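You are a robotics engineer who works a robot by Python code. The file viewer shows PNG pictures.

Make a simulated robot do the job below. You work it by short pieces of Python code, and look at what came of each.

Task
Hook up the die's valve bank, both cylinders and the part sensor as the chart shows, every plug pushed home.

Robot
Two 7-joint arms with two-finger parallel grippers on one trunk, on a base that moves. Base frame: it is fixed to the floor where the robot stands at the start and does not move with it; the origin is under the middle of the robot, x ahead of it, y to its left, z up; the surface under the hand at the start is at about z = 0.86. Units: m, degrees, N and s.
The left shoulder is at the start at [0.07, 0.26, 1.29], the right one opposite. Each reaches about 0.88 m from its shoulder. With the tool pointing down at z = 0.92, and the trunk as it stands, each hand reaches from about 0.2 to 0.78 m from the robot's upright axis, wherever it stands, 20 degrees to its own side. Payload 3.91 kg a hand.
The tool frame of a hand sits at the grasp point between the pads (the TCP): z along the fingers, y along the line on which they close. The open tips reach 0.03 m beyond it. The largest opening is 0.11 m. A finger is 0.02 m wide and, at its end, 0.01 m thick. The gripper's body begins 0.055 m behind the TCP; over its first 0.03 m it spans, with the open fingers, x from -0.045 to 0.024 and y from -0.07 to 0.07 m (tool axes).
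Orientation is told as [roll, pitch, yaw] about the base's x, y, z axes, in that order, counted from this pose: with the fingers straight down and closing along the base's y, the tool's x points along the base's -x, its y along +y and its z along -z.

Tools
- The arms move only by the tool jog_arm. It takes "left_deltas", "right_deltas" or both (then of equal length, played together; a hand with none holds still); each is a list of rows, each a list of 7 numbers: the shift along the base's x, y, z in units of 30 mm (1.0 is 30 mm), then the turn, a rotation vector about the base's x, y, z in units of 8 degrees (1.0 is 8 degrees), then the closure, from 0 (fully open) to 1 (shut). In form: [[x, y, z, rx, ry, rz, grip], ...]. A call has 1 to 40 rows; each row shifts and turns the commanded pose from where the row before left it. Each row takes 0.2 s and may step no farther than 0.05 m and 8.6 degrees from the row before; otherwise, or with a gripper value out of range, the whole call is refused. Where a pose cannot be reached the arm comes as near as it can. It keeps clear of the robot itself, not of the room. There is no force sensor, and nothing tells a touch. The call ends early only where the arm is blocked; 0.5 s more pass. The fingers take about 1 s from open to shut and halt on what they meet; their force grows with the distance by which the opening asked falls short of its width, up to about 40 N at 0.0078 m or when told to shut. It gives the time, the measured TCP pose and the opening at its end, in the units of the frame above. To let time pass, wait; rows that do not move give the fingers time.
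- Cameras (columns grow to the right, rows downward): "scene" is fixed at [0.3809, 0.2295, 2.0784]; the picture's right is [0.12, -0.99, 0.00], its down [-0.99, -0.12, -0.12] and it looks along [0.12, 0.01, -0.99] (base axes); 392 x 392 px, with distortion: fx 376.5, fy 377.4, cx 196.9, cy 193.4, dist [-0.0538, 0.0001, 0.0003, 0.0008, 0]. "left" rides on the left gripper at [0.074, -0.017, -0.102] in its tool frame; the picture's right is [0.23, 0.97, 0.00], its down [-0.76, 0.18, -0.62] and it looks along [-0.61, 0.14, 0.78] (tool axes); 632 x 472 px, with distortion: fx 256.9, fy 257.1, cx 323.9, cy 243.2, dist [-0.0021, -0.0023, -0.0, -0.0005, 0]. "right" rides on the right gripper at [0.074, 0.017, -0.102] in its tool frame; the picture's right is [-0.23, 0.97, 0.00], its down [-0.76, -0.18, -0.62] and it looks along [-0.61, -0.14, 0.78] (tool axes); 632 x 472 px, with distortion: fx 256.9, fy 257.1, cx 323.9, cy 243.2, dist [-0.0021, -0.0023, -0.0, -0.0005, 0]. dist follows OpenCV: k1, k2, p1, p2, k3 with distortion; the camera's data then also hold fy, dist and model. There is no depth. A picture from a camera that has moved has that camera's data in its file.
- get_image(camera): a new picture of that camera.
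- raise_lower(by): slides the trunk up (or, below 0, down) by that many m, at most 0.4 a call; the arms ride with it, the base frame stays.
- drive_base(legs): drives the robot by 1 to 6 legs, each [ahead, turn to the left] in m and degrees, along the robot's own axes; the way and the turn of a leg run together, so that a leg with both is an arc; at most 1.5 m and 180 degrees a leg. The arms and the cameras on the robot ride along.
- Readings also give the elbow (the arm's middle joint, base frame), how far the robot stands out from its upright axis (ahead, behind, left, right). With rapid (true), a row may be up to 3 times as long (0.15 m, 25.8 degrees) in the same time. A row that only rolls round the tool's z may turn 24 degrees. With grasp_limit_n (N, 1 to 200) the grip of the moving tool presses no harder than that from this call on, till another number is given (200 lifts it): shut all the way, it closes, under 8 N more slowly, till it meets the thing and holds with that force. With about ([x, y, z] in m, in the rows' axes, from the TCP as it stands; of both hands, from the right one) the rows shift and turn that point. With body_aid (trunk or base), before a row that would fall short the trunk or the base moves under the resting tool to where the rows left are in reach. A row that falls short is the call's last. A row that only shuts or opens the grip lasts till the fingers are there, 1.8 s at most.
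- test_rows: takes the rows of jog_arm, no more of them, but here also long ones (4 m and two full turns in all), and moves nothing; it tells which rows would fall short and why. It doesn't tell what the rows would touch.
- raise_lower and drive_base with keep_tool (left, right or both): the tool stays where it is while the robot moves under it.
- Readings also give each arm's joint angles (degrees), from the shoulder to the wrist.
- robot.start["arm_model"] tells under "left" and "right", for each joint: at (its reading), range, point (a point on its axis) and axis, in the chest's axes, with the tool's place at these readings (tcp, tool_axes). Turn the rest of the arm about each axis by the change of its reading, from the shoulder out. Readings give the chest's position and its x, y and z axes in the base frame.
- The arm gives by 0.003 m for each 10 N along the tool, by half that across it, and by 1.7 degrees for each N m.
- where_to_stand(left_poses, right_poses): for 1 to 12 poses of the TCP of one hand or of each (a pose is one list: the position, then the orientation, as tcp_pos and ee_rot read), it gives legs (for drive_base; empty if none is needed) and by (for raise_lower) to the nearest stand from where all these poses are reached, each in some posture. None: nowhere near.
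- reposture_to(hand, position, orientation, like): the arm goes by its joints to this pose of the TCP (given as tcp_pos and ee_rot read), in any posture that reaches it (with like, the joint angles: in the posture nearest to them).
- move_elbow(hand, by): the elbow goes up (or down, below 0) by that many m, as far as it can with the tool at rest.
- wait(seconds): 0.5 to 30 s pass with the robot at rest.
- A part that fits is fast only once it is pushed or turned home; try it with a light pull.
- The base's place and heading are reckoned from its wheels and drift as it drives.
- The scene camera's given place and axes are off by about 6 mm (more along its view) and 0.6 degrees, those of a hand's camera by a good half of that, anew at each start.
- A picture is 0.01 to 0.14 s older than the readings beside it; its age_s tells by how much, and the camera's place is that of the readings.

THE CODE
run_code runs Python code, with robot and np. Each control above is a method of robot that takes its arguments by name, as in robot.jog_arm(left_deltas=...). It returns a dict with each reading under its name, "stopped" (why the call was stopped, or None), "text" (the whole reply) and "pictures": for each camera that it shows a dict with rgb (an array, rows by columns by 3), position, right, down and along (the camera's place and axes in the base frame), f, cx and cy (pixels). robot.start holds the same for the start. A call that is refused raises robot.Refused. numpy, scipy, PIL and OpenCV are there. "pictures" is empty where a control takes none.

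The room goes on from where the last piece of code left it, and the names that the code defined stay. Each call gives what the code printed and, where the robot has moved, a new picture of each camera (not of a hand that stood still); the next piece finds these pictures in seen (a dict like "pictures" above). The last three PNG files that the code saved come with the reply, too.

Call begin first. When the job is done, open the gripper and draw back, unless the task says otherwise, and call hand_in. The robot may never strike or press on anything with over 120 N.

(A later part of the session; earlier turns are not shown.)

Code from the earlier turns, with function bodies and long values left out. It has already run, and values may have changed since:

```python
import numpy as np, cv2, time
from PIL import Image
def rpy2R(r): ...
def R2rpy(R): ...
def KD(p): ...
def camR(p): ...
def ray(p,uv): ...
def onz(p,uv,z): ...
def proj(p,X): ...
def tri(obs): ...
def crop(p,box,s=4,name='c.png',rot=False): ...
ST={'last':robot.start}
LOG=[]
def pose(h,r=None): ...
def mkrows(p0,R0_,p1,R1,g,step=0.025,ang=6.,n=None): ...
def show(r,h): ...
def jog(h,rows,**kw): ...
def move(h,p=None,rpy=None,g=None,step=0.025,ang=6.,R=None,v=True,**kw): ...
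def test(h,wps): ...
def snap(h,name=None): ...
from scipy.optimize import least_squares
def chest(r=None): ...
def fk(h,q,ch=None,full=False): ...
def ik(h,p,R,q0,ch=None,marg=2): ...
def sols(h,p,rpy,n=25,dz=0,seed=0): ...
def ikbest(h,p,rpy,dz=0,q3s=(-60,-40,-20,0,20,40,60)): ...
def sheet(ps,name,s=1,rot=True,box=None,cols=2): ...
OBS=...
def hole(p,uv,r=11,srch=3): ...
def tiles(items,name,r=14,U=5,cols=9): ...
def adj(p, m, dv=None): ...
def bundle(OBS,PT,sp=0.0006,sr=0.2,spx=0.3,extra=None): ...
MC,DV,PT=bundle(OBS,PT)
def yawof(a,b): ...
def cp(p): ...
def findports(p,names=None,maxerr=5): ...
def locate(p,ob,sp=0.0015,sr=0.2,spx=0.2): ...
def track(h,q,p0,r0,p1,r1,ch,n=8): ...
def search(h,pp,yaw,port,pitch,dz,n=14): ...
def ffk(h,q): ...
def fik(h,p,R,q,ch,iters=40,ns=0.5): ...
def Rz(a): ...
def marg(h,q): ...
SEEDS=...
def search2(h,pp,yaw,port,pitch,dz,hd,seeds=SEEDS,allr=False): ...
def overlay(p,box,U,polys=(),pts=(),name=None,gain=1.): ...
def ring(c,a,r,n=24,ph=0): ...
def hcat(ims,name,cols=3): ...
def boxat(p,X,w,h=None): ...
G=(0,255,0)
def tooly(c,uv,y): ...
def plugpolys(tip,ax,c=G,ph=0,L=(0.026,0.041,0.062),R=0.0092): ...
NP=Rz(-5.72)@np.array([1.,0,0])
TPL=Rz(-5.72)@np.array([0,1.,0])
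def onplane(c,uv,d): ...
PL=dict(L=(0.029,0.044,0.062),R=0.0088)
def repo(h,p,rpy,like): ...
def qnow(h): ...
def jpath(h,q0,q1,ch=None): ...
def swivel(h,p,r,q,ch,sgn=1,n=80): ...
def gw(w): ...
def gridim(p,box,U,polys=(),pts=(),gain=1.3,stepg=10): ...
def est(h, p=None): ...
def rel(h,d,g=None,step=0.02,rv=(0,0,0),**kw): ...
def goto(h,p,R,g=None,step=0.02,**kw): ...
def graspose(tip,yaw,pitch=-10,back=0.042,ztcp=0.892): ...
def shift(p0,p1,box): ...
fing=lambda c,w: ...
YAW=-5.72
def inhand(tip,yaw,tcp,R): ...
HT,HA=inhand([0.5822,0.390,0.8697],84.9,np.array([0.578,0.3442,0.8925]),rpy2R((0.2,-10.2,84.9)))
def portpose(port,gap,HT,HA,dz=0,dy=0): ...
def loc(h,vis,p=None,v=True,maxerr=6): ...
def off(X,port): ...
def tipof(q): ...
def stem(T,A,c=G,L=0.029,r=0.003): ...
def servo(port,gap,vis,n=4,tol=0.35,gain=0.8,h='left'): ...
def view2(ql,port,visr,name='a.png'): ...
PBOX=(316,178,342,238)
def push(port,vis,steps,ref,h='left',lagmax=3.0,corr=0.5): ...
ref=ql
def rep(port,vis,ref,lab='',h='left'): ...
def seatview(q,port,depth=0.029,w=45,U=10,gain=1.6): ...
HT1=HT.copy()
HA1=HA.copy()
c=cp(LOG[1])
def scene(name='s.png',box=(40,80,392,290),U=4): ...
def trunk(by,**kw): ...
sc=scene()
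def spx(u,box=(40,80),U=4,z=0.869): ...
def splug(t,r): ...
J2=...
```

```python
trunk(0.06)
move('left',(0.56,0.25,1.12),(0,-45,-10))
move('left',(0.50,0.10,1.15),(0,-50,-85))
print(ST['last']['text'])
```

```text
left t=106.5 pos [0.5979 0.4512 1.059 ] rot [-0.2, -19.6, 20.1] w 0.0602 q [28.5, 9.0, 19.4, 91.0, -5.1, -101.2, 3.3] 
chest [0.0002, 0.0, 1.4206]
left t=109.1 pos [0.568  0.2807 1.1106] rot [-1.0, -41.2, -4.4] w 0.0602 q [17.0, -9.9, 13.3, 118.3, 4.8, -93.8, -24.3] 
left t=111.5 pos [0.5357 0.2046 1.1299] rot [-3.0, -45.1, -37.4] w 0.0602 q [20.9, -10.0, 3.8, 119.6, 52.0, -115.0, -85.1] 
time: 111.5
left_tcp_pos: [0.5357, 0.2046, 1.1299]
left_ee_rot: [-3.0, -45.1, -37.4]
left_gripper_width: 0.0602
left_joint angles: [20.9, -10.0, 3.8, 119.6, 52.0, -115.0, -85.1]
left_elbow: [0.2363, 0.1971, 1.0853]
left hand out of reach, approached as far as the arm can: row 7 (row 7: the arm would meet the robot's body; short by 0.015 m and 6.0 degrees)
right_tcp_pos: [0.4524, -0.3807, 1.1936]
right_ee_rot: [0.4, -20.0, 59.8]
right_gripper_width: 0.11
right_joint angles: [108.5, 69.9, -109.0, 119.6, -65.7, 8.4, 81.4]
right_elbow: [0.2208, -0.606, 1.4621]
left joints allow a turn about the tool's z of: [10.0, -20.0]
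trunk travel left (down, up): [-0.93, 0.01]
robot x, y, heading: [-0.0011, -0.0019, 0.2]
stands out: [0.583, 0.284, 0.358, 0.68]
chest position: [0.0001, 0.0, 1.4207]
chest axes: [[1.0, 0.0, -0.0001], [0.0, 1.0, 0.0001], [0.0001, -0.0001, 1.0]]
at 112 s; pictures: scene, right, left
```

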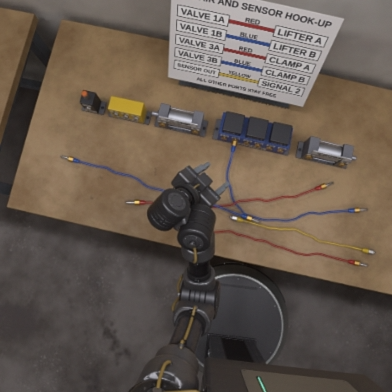

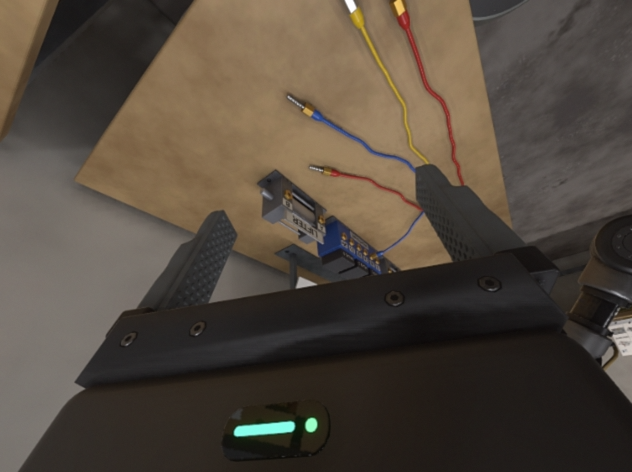

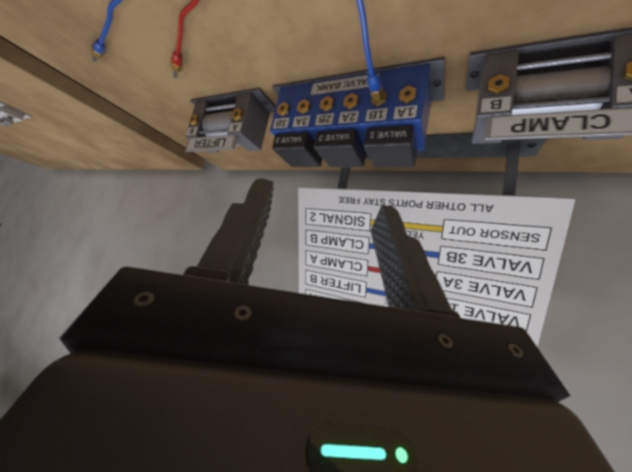

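```python
def show(r,h):
    ex=[l for l in r['text'].split('\n') if 'out of reach' in l or 'blocked' in l]
    print(h,'t=%.1f'%r['time'],'pos',np.array(r[h+'_tcp_pos']),'rot',r[h+'_ee_rot'],'w',r[h+'_gripper_width'],'q',r[h+'_joint angles'],'STOP:'+str(r['stopped']) if r['stopped'] else '',*ex)
move('left',(0.62,0.33,1.12),(0,-50,0))
r=robot.move_elbow(hand='left',by=0.3);ST['last']=r;show(r,'left');print(r['left_elbow'])
move('right',(0.42,-0.38,1.19),(0,0,60))
rows=[[0,0,0,0,0,170/8/15,0]]*15
print(robot.test_rows(right_deltas=rows)['text']);r=jog('right',rows);show(r,'right')
move('right',(0.40,-0.45,1.22),(0,-45,-130))
```

```text
left t=113.2 pos [0.5968 0.2941 1.1174] rot [-0.1, -48.5, -11.1] w 0.0602 q [26.8, -13.2, 13.6, 111.7, 63.9, -91.0, -88.6]  left hand out of reach, approached as far as the arm can: row 6 (row 6: the arm would meet the robot's body; short by 0.021 m and 5.0 degrees)
left t=113.7 pos [0.597  0.2941 1.1173] rot [0.0, -48.4, -11.1] w 0.0602 q [26.8, -13.2, 13.5, 111.7, 63.8, -91.0, -88.6]  left hand out of reach, approached as far as the arm can: row 1
[0.2628, 0.179, 1.1018]
right t=115.1 pos [ 0.4206 -0.3791  1.1913] rot [-0.4, 0.1, 60.3] w 0.11 q [117.2, 56.8, -120.3, 125.0, -76.1, 7.5, 95.0] 
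every row is in reach
right t=118.5 pos [ 0.4197 -0.3784  1.1888] rot [-0.2, 0.2, -129.8] w 0.11 q [117.9, 56.7, -122.1, 125.0, -74.5, 7.6, -75.2] 
right t=120.4 pos [ 0.4012 -0.4383  1.2137] rot [-0.1, -38.4, -130.0] w 0.11 q [122.1, 30.0, -146.9, 111.9, -83.3, 24.1, -79.7]  right hand out of reach, approached as far as the arm can: row 8 (row 8: joint 3, 5 at its end (1 is at the shoulder); short by 0.009 m and 6.0 degrees)
at 120 s; pictures: scene, right, left
```

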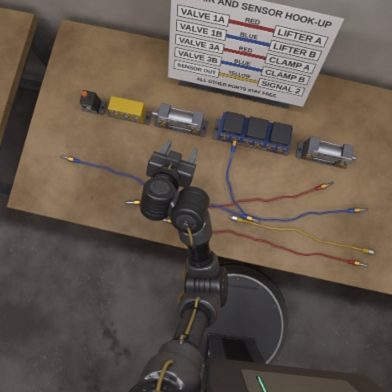

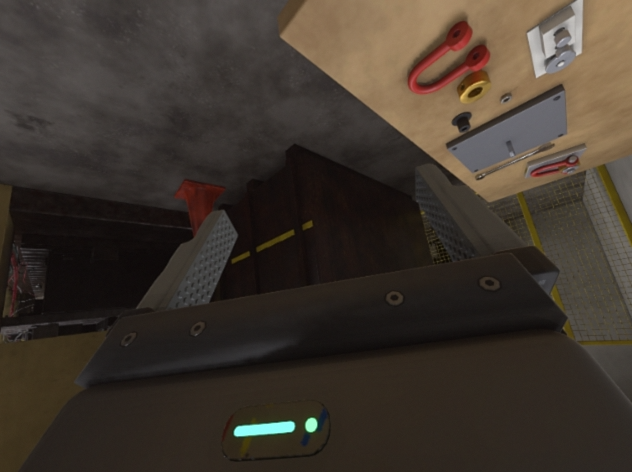

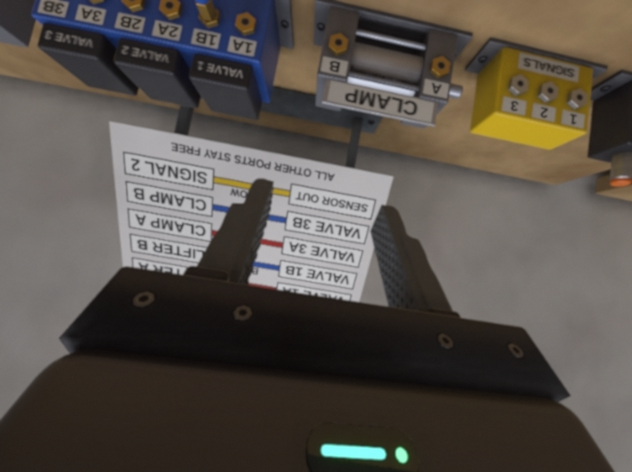

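```python
move('right',(0.45,-0.36,1.22),(0,-10,-60))
ch=chest()
q,ok,el=fik('left',np.array((0.62,0.33,1.11)),rpy2R((0,-50,0)),[30,36,-16,107,-60,-61,88],ch,ns=0);print(q.round(),ok,jpath('left',qnow('left'),q))
qm,ok,el=fik('left',np.array((0.62,0.33,1.11)),rpy2R((0,-50,0)),[24,-8,30,109,-40,-80,8],ch,ns=0);print(qm.round(),ok,jpath('left',qnow('left'),qm),jpath('left',qm,q))
repo('left',(0.62,0.33,1.11),(0,-50,0),qm)
repo('left',(0.62,0.33,1.11),(0,-50,0),q)
r=robot.move_elbow(hand='left',by=0.2);ST['last']=r;show(r,'left');print(r['left_elbow'])
```

```text
right t=123.5 pos [ 0.4505 -0.3614  1.2212] rot [0.4, -10.1, -60.2] w 0.11 q [128.0, 43.2, -134.0, 125.4, -68.9, 5.4, -136.0] 
[ 27.  36. -18. 107. -54. -60.  83.] True {'dev': np.float64(0.125), 'sink': np.float64(0.0), 'lo': array([0.6 , 0.29, 1.11]), 'hi': array([0.67, 0.36, 1.22])}
[ 22.  -7.  28. 108. -38. -78.   9.] True {'dev': np.float64(0.035), 'sink': np.float64(0.0), 'lo': array([0.6 , 0.29, 1.11]), 'hi': array([0.62, 0.34, 1.13])} {'dev': np.float64(0.062), 'sink': np.float64(0.0), 'lo': array([0.62, 0.31, 1.11]), 'hi': array([0.65, 0.33, 1.16])}
left t=126.3 pos [0.6193 0.3299 1.1092] rot [0.0, -50.1, 0.2] w 0.0602 q [22.0, -7.4, 27.9, 108.5, -35.3, -78.2, 6.8] 
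[0.2383, 0.2252, 1.0825]
left t=128.5 pos [0.6191 0.3302 1.1093] rot [0.0, -50.0, -0.2] w 0.0602 q [27.2, 35.8, -16.9, 107.1, -54.7, -60.2, 82.8] 
[0.2368, 0.4736, 1.1557]
left t=130.7 pos [0.6192 0.3302 1.1095] rot [0.1, -50.1, -0.2] w 0.0602 q [76.0, 54.6, -98.1, 108.9, -29.6, -48.3, 117.9] 
[0.3078, 0.5509, 1.3564]
at 131 s; pictures: scene, right, left
```

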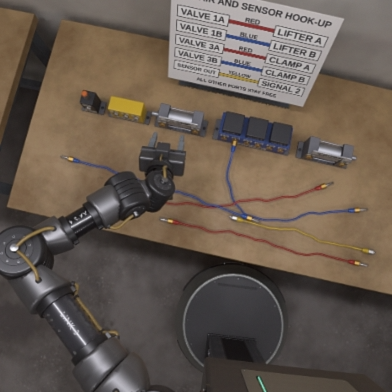

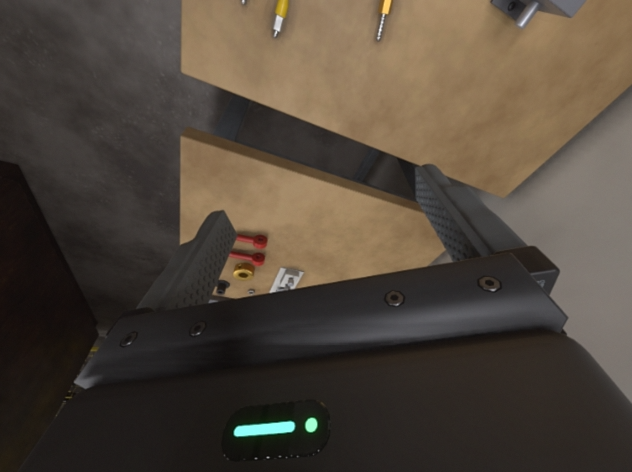

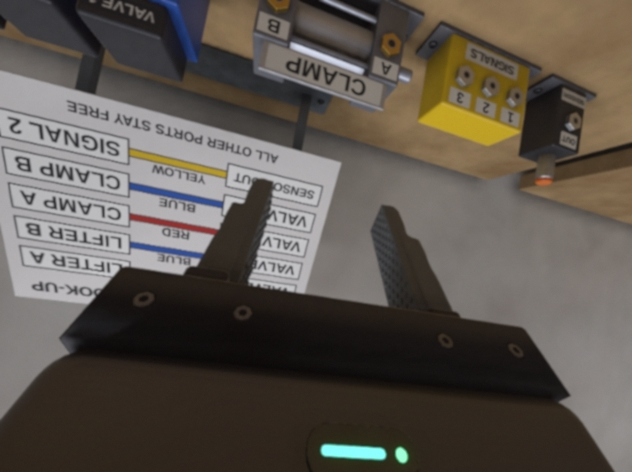

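```python
move('left',(0.53,0.33,1.1),(0,-20,10))
r=robot.drive_base(legs=[[0,-30]]);ST['last']=r;print(r['text'])
```

```text
left t=132.9 pos [0.5316 0.3298 1.1015] rot [0.0, -20.1, 10.2] w 0.0602 q [87.7, 48.0, -100.9, 111.7, -72.7, -25.2, 161.8] 
time: 134.9
left_tcp_pos: [0.6263, 0.0064, 1.0997]
left_ee_rot: [-0.1, -20.1, -21.0]
left_gripper_width: 0.0602
left_joint angles: [87.8, 48.0, -100.8, 111.8, -72.9, -25.1, 162.0]
left_elbow: [0.5663, 0.2661, 1.4042]
right_tcp_pos: [0.198, -0.5427, 1.2222]
right_ee_rot: [0.3, -10.2, -91.6]
right_gripper_width: 0.11
right_joint angles: [127.9, 43.2, -133.8, 125.3, -69.1, 5.5, -136.0]
right_elbow: [0.0047, -0.5917, 1.5834]
trunk travel left (down, up): [-0.93, 0.01]
robot x, y, heading: [0.0025, 0.004, -31.1]
stands out: [0.558, 0.284, 0.594, 0.581]
chest position: [0.0009, 0.0004, 1.4198]
chest axes: [[0.8543, -0.5197, -0.0003], [0.5197, 0.8543, -0.0012], [0.0009, 0.0009, 1.0]]
at 135 s; pictures: scene, right, left
```

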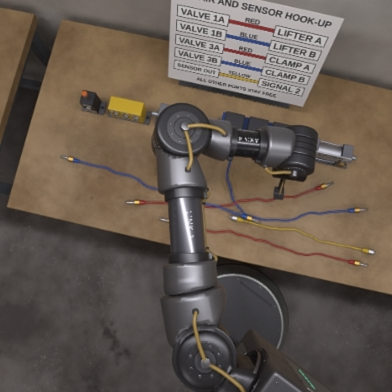

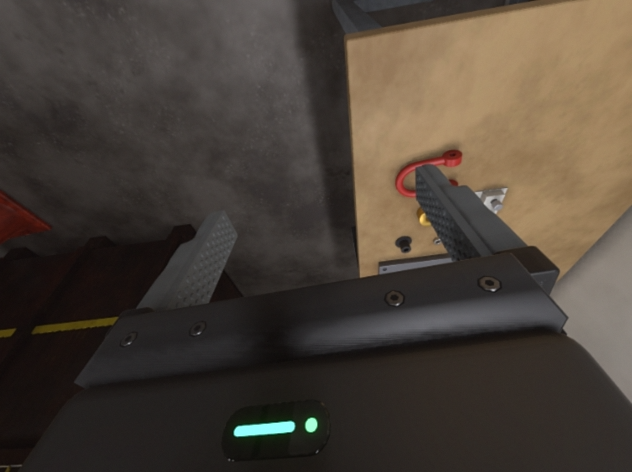

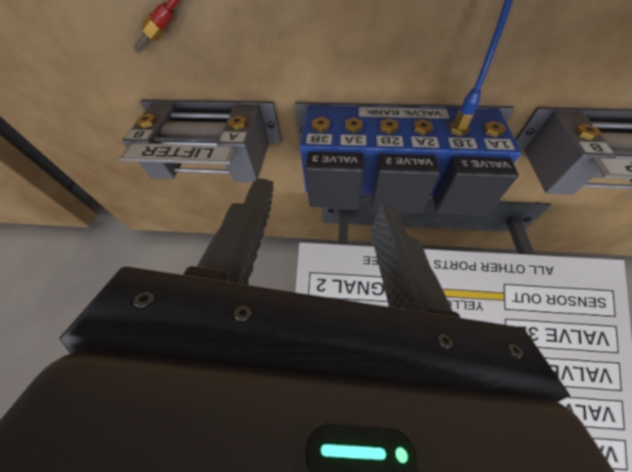

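```python
PT0={k:v.copy() for k,v in PT.items()}
RV=[]
for p,r_ in [((0.60,0.03,1.0),(0,-22,-15)),((0.585,-0.08,0.97),(0,-25,-15)),((0.59,-0.17,0.96),(0,-25,-22)),((0.60,-0.14,1.0),(0,-5,-15))]:
    res=move('left',p,r_,g=0)
    RV.append(snap('left'))
ims=[overlay(cp(v),(0,80,632,330),2,pts=[(PT[k],G) for k in PT if (PT[k]-cp(v)['position'])@cp(v)['along']>0.05]) for v in RV]
hcat(ims,'a.png',1)
```

```text
left t=136.4 pos [0.5989 0.0327 1.0006] rot [0.0, -22.0, -15.1] w 0.1101 q [75.0, 48.5, -104.9, 110.3, -61.7, -39.3, 162.6] 
left t=138.0 pos [ 0.5848 -0.084   0.9709] rot [0.3, -25.0, -15.1] w 0.1101 q [71.8, 29.5, -104.0, 96.9, -64.6, -43.1, 170.0] 
left t=139.2 pos [ 0.5901 -0.1702  0.9607] rot [-0.1, -24.9, -22.2] w 0.1101 q [70.0, 19.9, -99.9, 82.1, -59.9, -39.4, 155.3] 
left t=141.2 pos [ 0.6011 -0.1404  1.0007] rot [0.2, -5.1, -14.7] w 0.1101 q [75.3, 20.3, -94.0, 72.8, -75.4, -15.2, 157.9]
at 141 s; pictures: scene, left, a.png
```

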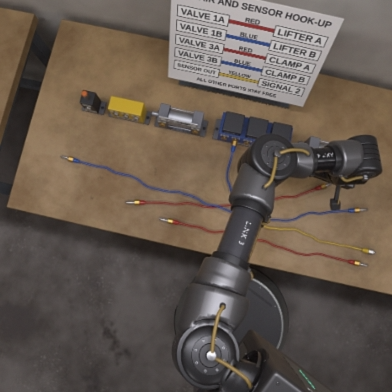

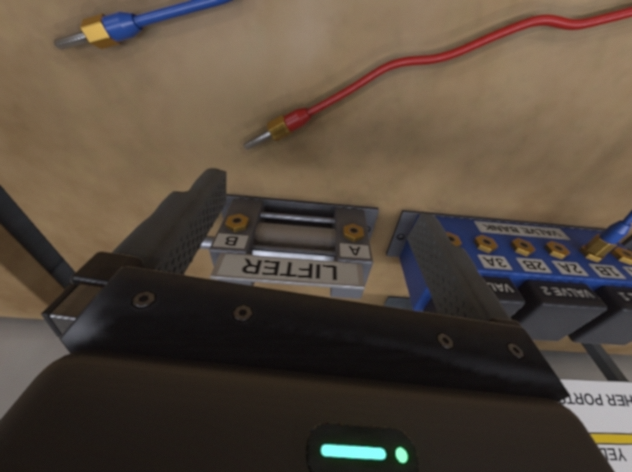

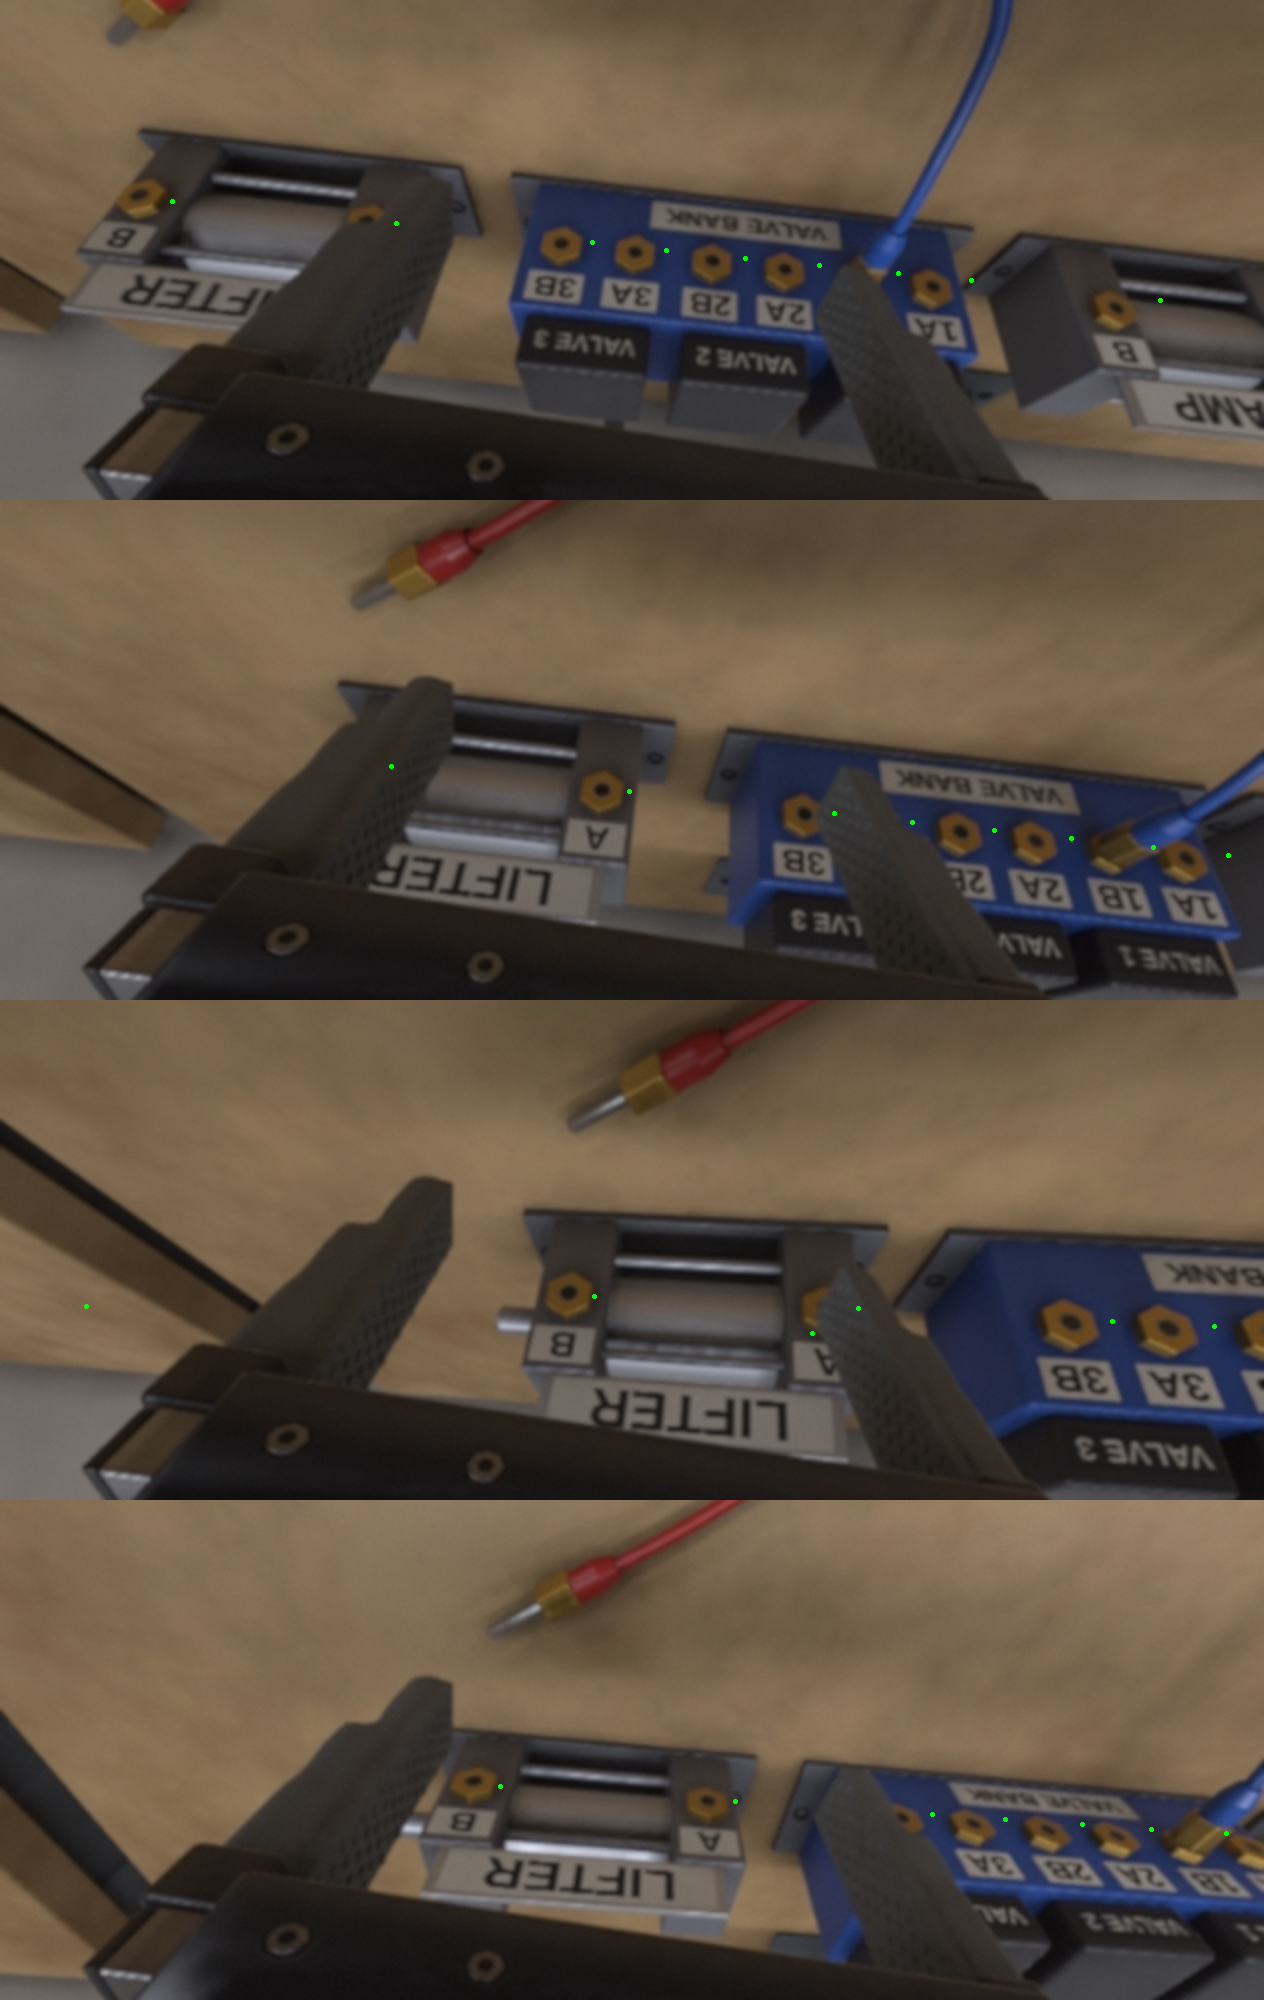

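```python
new=[dict(LB=(70,177),V3B=(281,202),V3A=(317,206),V2B=(355,211),V2A=(392,215),V1A=(466,223),CB=(556,233)),
dict(LA=(301,225),V3B=(402,237),V2B=(480,246),V2A=(517,250),V1A=(593,259)),
dict(LB=(284,226),V3B=(535,241),V3A=(584,244)),
dict(LB=(237,221),LA=(354,230),V3A=(487,243),V2B=(523,246),V2A=(559,249))]
EPOCH={i:0 for i in OBS};it=[]
for v,d in zip(RV,new):
    OBS[v['id']]={k:hole(v,u)[0] for k,u in d.items()};EPOCH[v['id']]=1
    it+=[(v,u,k) for k,u in OBS[v['id']].items()]
for i in (39,41):
    OBS[i]=findports(LOG[i],['V3B','V3A','V2B','V2A','CB','CA']);EPOCH[i]=0
tiles(it,'a.png',cols=10)
def wt(w,X): return X@Rz(np.degrees(w[3])).T+w[:3]
def bundle2(PT0,W0,sp=0.0007,sr=0.15,spx=0.2):
    ids=sorted(OBS);names=sorted(PT0);ne=len(W0)
    x0=np.r_[MC['left'],MC['right'],np.zeros(6*len(ids)),np.concatenate([PT0[k] for k in names]),np.ravel(W0)]
    a=12+6*len(ids);b=a+3*len(names)
    def unp(x): return {'left':x[:6],'right':x[6:12]},dict(zip(ids,x[12:a].reshape(-1,6))),dict(zip(names,x[a:b].reshape(-1,3))),[np.zeros(4)]+list(x[b:].reshape(-1,4))
    def f(x,raw=False):
        M,D,X,W=unp(x);r=[]
        for i in ids:
            q=adj(LOG[i],M[LOG[i]['cam']],D[i]);ks=list(OBS[i])
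            r.append(((np.atleast_2d(proj(q,wt(W[EPOCH[i]],np.array([X[k] for k in ks]))))-np.array([OBS[i][k] for k in ks]))/spx).ravel())
        if raw: return np.concatenate(r)*spx
        for h in M: r+= [(M[h][:3]-MC[h][:3])/0.00002,(M[h][3:]-MC[h][3:])/np.radians(0.004)]
        for i in ids: r+=[D[i][:3]/sp,D[i][3:]/np.radians(sr)]
        for w in W[1:]: r.append([w[2]/0.001])
        return np.concatenate(r)
    s=least_squares(f,x0,x_scale=0.001,loss='soft_l1',f_scale=2);print('rms px',f(s.x,True).std())
    return unp(s.x)
_,D2,PTb,W=bundle2(PT0,[[0,0,0,-0.02]])
print(W[1][:3]*1000,np.degrees(W[1][3]))
for k in PTb: print(k,PTb[k],((PTb[k]-PT0[k])*1000).round(1),round(PTb[k]@NP,4))
for i in D2: print(i,(D2[i][:3]*1000).round(1),np.degrees(D2[i][3:]).round(2))
```

```text
rms px 0.034568905916643494
[ 1.2294 -0.097   0.2437] -1.196137864935836
CA [0.725  0.3736 0.9109] [ 0.4 -0.2 -0.2] 0.6842
CB [0.7138 0.2665 0.9107] [ 0.1 -0.3  0.2] 0.6837
LA [ 0.6752 -0.1029  0.9102] [-1.1  1.2  0.9] 0.6821
LB [ 0.6638 -0.21    0.9104] [-2.   3.7  1.5] 0.6815
OUT [0.751  0.6179 0.9113] [ 0.3  0.2 -0.2] 0.6856
S1 [0.7414 0.5275 0.9111] [ 0.3  0.  -0.2] 0.6851
S2 [0.7379 0.4938 0.9111] [ 0.4 -0.  -0.2] 0.685
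S3 [0.734  0.4601 0.9112] [ 0.4 -0.1 -0.3] 0.6845
V1A [0.7039 0.1733 0.9106] [ 0.4 -0.5  0.1] 0.6831
V1B [0.7002 0.1376 0.9105] [ 0.2 -0.4  0.2] 0.683
V2A [0.6962 0.0998 0.9105] [-0.4 -0.2  0.5] 0.6828
V2B [0.6925 0.064  0.9105] [-0.2 -0.2  0.3] 0.6827
V3A [0.6887 0.0263 0.9104] [-0.3 -0.1  0.4] 0.6827
V3B [ 0.6849 -0.0095  0.9104] [-0.5  0.2  0.5] 0.6825
0 [-0.1 -0.   0.3] [-0.02 -0.02 -0.1 ]
1 [ 0.2  0.4 -0.6] [0.06 0.03 0.01]
2 [ 0.4 -0.3 -0.4] [ 0.04  0.01 -0.12]
3 [ 0.3 -0.2 -0.7] [ 0.08 -0.   -0.12]
4 [-0.2 -0.7  1.6] [ 0.01 -0.06 -0.1 ]
5 [ 0.7  0.4 -0.8] [0.1  0.01 0.03]
6 [-0.3 -0.1  0.2] [-0.09  0.   -0.03]
7 [ 0.  -0.3  0.2] [ 0.06 -0.03  0.01]
8 [-0.   0.2 -1. ] [0.03 0.05 0.  ]
9 [ 0.5 -0.5  1. ] [-0.05 -0.06  0.03]
39 [-1.3  0.5  0.3] [-0.15  0.01  0.29]
41 [-0.5  0.6  0.2] [ 0.01 -0.    0.07]
96 [ 0.2  0.7 -0.3] [-0.02  0.01  0.04]
97 [ 0.2 -0.6 -0.1] [ 0.01 -0.01 -0.07]
98 [-0.1 -0.3  0.4] [-0.   -0.02 -0.01]
99 [-0.4  0.2 -0.1] [-0.01  0.03  0.07]
at 141 s; pictures: a.png
```

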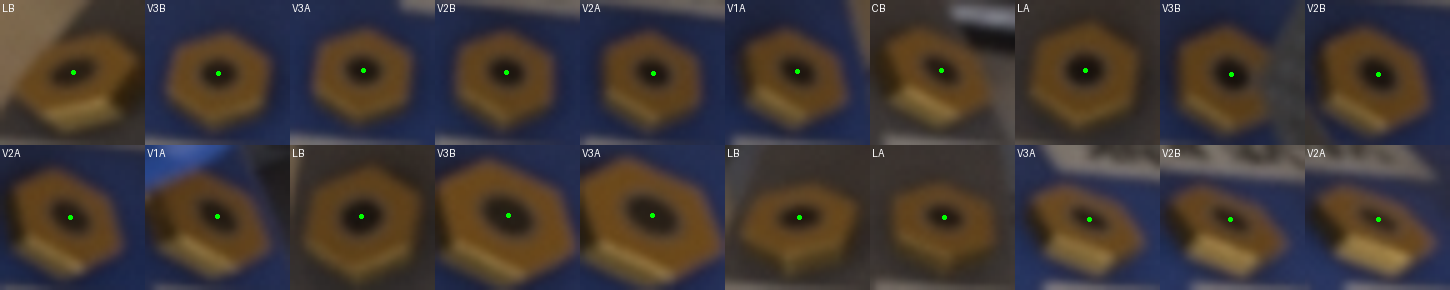

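```python
def setworld(w):
    global PT,YAW,NP,TPL,WCUR
    WCUR=w;PT={k:wt(w,v) for k,v in PTb.items()};YAW=-6.0+np.degrees(w[3]);NP=Rz(YAW)[:,0];TPL=Rz(YAW)[:,1]
setworld(W[1]);print(YAW,{k:round(PT[k]@NP,4) for k in PT})
ZP=0.8699
def plugfrom(c,t,r,z=None):
    a,b=onz(c,t,z or ZP),onz(c,r,z or ZP);y=np.degrees(np.arctan2(a[1]-b[1],a[0]-b[0]));print('tip',a,'yaw %.1f len %.4f'%(y,np.linalg.norm(a-b)));return a,y
TIP,yaw=plugfrom(cp(RV[3]),(246,147),(309,111));plugfrom(cp(RV[2]),(285,143),(364,99))
def clear(P,R):
    C=np.array([P+R@np.array([x,y,z]) for x,y in [(-.024,-.07),(-.024,.07),(.024,-.07),(.024,.07),(-.045,-.02),(-.045,.02)] for z in (-.055,-.085)])
    i=np.argmax(C@NP);return round(PT['V2A']@NP-C[i]@NP,4),C[i].round(3)
P,R=graspose(TIP,yaw);print(P,clear(P,R))
P2,R2=portpose('V3A',-0.035,HT1,HA1)
test('left',[(P+[0,0,0.04],R2rpy(R)),(P,R2rpy(R)),(P+[0,0,0.05],R2rpy(R)),(P2-0.06*NP,R2rpy(R2)),(P2,R2rpy(R2))])
```

```text
-7.196137864935836 {'CA': np.float64(0.6832), 'CB': np.float64(0.6833), 'LA': np.float64(0.6835), 'LB': np.float64(0.6834), 'OUT': np.float64(0.6835), 'S1': np.float64(0.6834), 'S2': np.float64(0.6834), 'S3': np.float64(0.6831), 'V1A': np.float64(0.6832), 'V1B': np.float64(0.6832), 'V2A': np.float64(0.6832), 'V2B': np.float64(0.6833), 'V3A': np.float64(0.6834), 'V3B': np.float64(0.6834)}
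tip [ 0.6108 -0.2131  0.8699] yaw -64.0 len 0.0647
tip [ 0.609  -0.213   0.8699] yaw -64.8 len 0.0653
[ 0.5907 -0.1717  0.892 ] (np.float64(0.0094), array([ 0.66 , -0.154,  0.95 ]))
every row is in reach
at 141 s; pictures: scene
```

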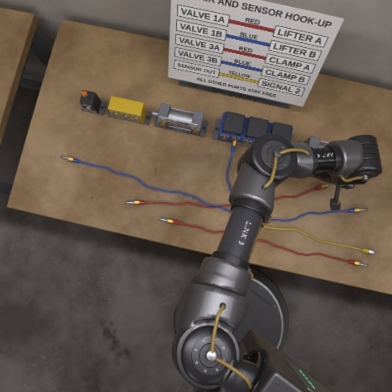

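```python
c0,c2,c3=cp(RV[0]),cp(RV[2]),cp(RV[3])
for o in ([(c3,(209,279)),(c0,(31,235))],[(c3,(365,288)),(c2,(422.5,311))],[(c3,(365,262)),(c2,(419,272.5))],[(c3,(216,252)),(c2,(275,268))]):
    X,e=tri(o);print(X,e,'behind port plane',round(X@NP-PT['V2A']@NP,4))
move('left',(0.575,-0.16,0.99),(0,-10,-60),g=gw(0.04))
goto('left',P+[-0.005,0,0.028],R)
hv=snap('left');c=cp(hv)
gridim(c,(270,130,390,270),6,plugpolys(TIP,Rz(yaw)[:,0],**PL)).save('a.png')
```

```text
[ 0.6693 -0.2318  0.9713] [0.0005, 0.0005] behind port plane 0.0098
[ 0.6834 -0.1122  0.9707] [0.0003, 0.0003] behind port plane 0.0088
[ 0.6892 -0.11    0.9381] [0.0019, 0.0019] behind port plane 0.0144
[ 0.6642 -0.2288  0.948 ] [0.003, 0.003] behind port plane 0.0044
left t=143.2 pos [ 0.5729 -0.161   0.9895] rot [0.0, -9.9, -59.8] w 0.0401 q [76.0, 22.1, -100.3, 81.0, -63.7, -15.1, 118.0] 
left t=144.6 pos [ 0.5845 -0.1722  0.9214] rot [0.1, -10.1, -64.2] w 0.0401 q [70.4, 17.2, -104.7, 66.8, -53.9, -12.3, 105.1]
at 145 s; pictures: scene, left, a.png
```

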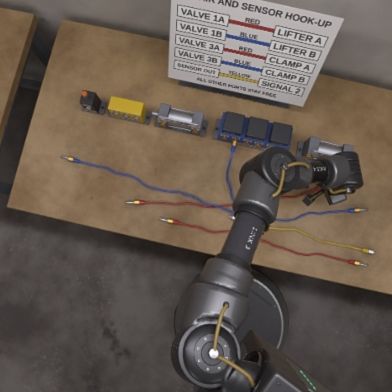

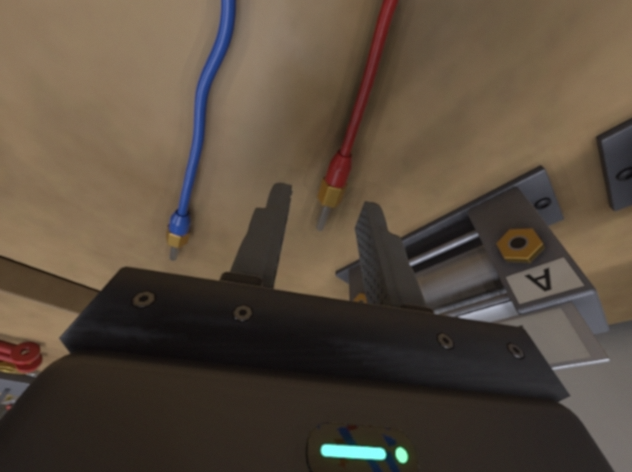

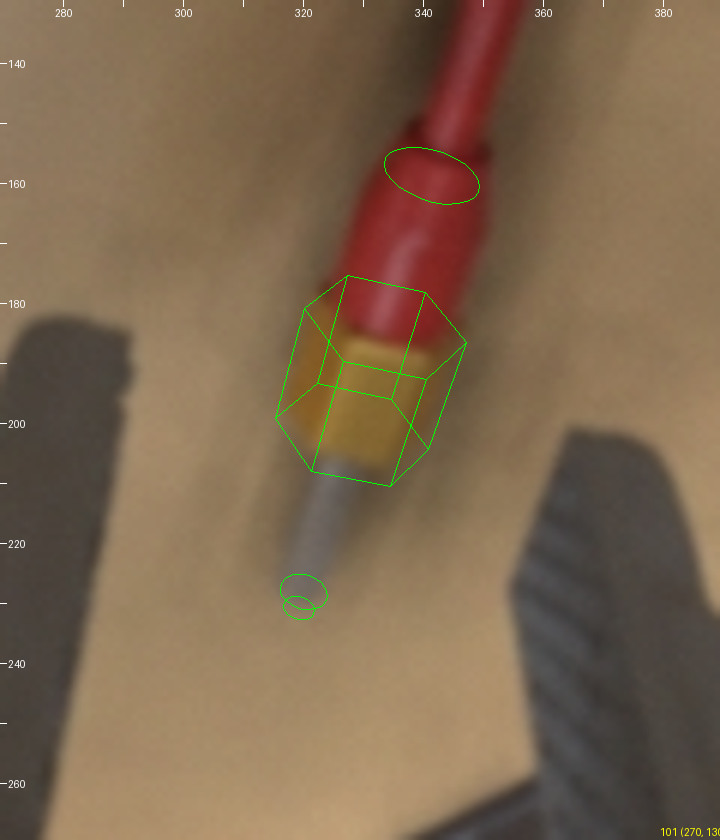

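```python
MID=np.array([0,-0.0014,0])
def plug3(c,t,r,hx,zp=None,dh=0.0066,ah=0.0366):
    zp=zp or ZP;a,y=plugfrom(c,t,r,zp);T=onz(c,hx,zp+dh)+ah*Rz(y)[:,0];T[2]=zp;print('tip via hex',T);return T,y
def descend(TIP,yaw,pitch=-10,back=0.042,ztcp=0.8924,w=None):
    P,R=graspose(TIP,yaw,pitch,back,ztcp);P=P-R@MID
    goto('left',P+[0,0,0.008],R,step=0.01,g=None if w is None else gw(w))
    e,_,_=est('left');d=P-e;d[2]=-(e[2]-ztcp)+0.002;rel('left',d,step=0.005)
    e,_,_=est('left');r=rel('left',(0,0,-(e[2]-ztcp)-0.0012),step=0.005);show(r,'left');e,_,p=est('left');print('at',e,'target',P)
    return p
def close_lift(dz=0.02):
    r=jog('left',[[0,0,0,0,0,0,gw(0.024)]]);pa=snap('left')
    r=jog('left',[[0,0,0,0,0,0,1.0]]);r=jog('left',[[0,0,0,0,0,0,1.0]]*2);pb=snap('left');show(r,'left')
    r=rel('left',(0,0,dz),step=0.007);pc=snap('left');show(r,'left')
    print('vs first grasp',shift(LOG[37],pc,(318,212,334,240)),'lift slip',shift(pb,pc,PBOX))
    return pa,pb,pc
TIP,yaw=plug3(c,(319.8,228),(343.3,154.5),(331.3,196.3))
pd=descend(TIP,yaw)
def handview(ps,HT,HA,name='a.png',pl=None):
    ims=[]
    for v in ps:
        c=cp(v);ims.append(gridim(c,(275,160,375,290),6,plugpolys(c['tcp']+c['R']@HT,c['R']@HA,**(pl or PL)),gain=1.5))
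    hcat(ims,name)
handview([pd],HT1,HA1)
```

```text
tip [ 0.6092 -0.2105  0.8699] yaw -64.5 len 0.0617
tip via hex [ 0.6092 -0.2112  0.8699]
left t=145.7 pos [ 0.5908 -0.168   0.902 ] rot [-0.5, -10.0, -64.2] w 0.0401 q [68.5, 16.4, -105.2, 62.2, -51.7, -10.5, 101.9] 
left t=147.0 pos [ 0.5898 -0.1675  0.8902] rot [-0.4, -9.9, -64.1] w 0.0401 q [67.5, 15.7, -105.4, 60.4, -50.7, -10.4, 100.9] 
at [ 0.5904 -0.1681  0.8908] target [ 0.5906 -0.1689  0.8924]
at 147 s; pictures: scene, left, a.png
```

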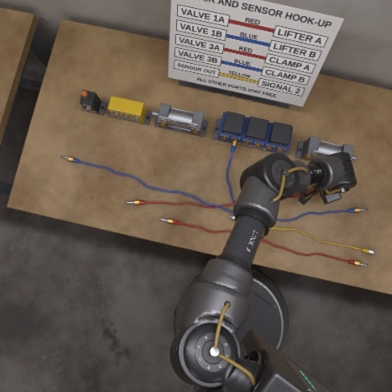

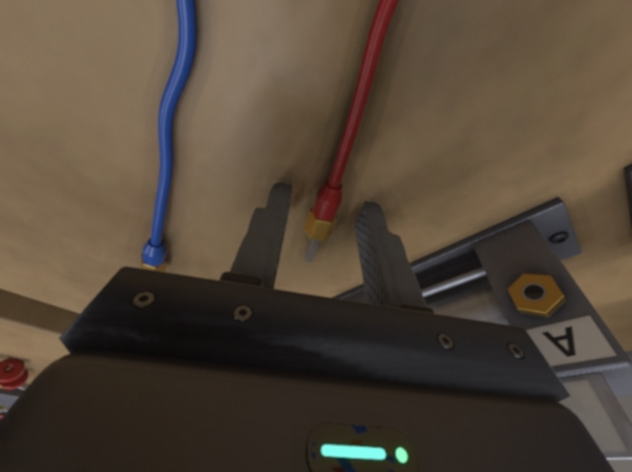

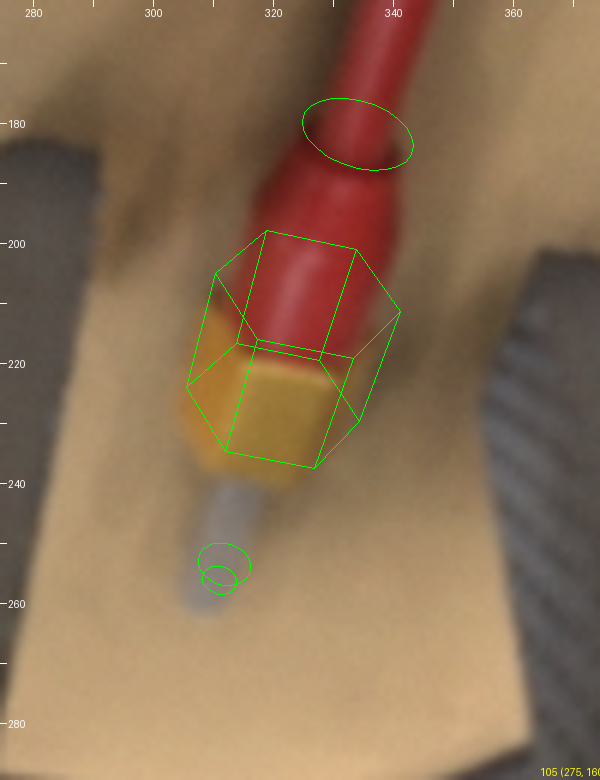

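```python
def probe(n=3,box=(312,190,335,242),step=0.001):
    p0=snap('left');out=[]
    for i in range(n):
        rel('left',(0,0,-step));e,_,p=est('left');s=shift(p0,p,box);print('down',i+1,e,s);out.append(s[0][1])
    return out
probe(3)
```

```text
down 1 [ 0.5901 -0.1677  0.891 ] (array([0.06, 0.06]), 0.995)
down 2 [ 0.5902 -0.1677  0.891 ] (array([-0.06,  0.12]), 0.995)
down 3 [ 0.5903 -0.1684  0.8909] (array([-0.15,  0.1 ]), 0.995)
at 148 s; pictures: scene
```

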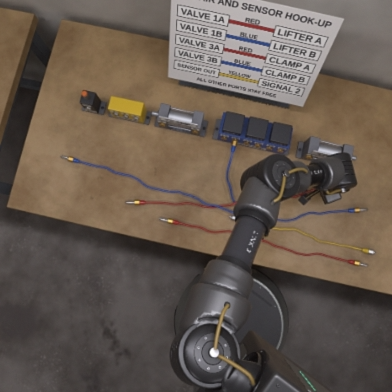

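```python
rel('left',(0,0,0.003))
pa,pb,pc=close_lift()
handview([LOG[37],pb,pc],HT1,HA1)
```

```text
left t=151.0 pos [ 0.5913 -0.1676  0.8916] rot [-0.3, -9.9, -64.5] w 0.0151 q [67.5, 15.5, -105.5, 59.9, -50.9, -10.0, 100.3] 
left t=152.0 pos [ 0.5904 -0.1696  0.9123] rot [-0.3, -9.9, -64.5] w 0.0151 q [69.3, 17.0, -104.2, 63.7, -53.3, -11.1, 102.0] 
vs first grasp (array([-3.53,  0.56]), 0.853) lift slip (array([0.64, 0.81]), 0.833)
at 152 s; pictures: scene, left, a.png
```

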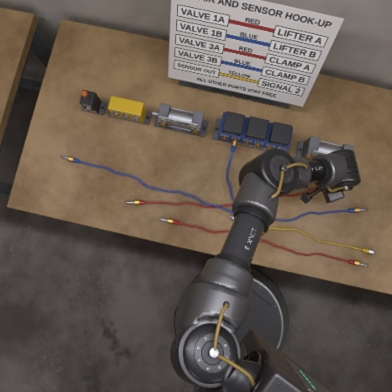

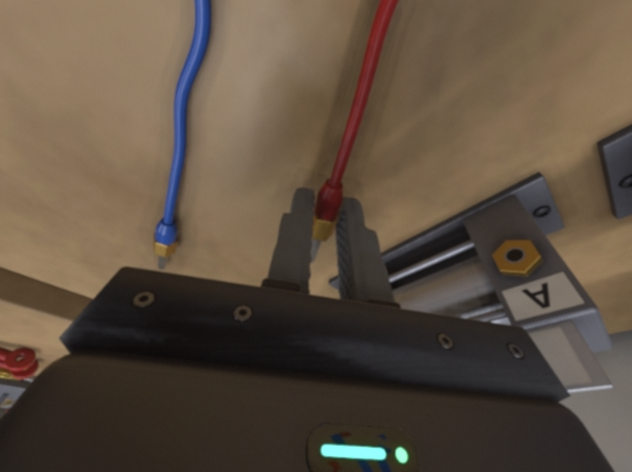

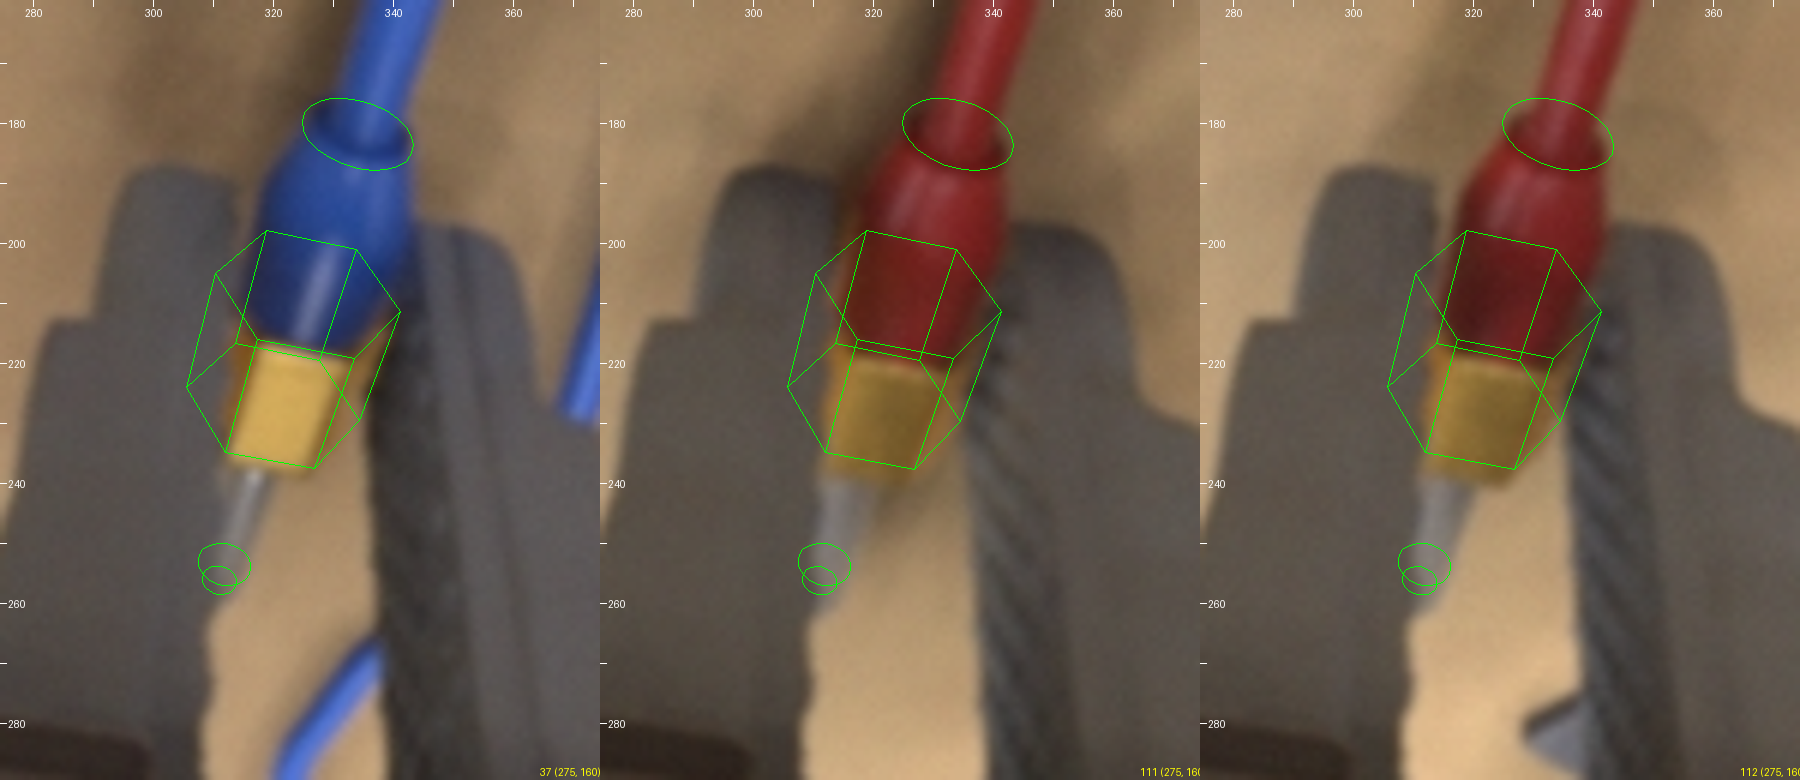

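```python
wsave=WCUR;setworld(np.zeros(4));HT,HA=HT1.copy(),HA1.copy()
for i in (51,53,57,59,61,76):
    if LOG[i]['cam']=='left':
        q=loc('left',['V3B','V3A','V2B','V2A','CB'],LOG[i],v=False);T,A=tipof(q);print(i,off(T,'V1B'),np.degrees(np.arctan2(A[1],A[0])).round(2))
setworld(wsave)
move('left',(0.565,-0.15,0.97),(0,-10,-62))
move('left',(0.57,-0.04,0.98),(0,-10,-45))
move('left',(0.60,0.03,0.96),(0,-10,-15))
sc=scene()
```

```text
51 [5.4  0.12 0.58] -5.78
53 [ 8.22 -0.03  0.61] -5.77
57 [ 9.65 -0.07  0.63] -5.65
59 [13.91 -0.06  0.64] -5.73
61 [15.68 -0.07  0.66] -5.79
76 [23.1   0.02  0.62] -5.84
left t=153.0 pos [ 0.5643 -0.1475  0.9709] rot [0.0, -10.3, -61.8] w 0.0151 q [73.8, 23.5, -101.4, 83.0, -60.9, -17.2, 115.7] 
left t=154.5 pos [ 0.5694 -0.0395  0.9795] rot [0.2, -9.7, -45.1] w 0.0151 q [72.2, 38.7, -99.5, 98.8, -64.0, -23.6, 132.2] 
left t=157.0 pos [0.6001 0.0277 0.9613] rot [-0.1, -10.0, -15.1] w 0.0151 q [68.7, 45.4, -97.7, 97.1, -64.0, -26.5, 153.8]
at 157 s; pictures: scene, left, s.png
```

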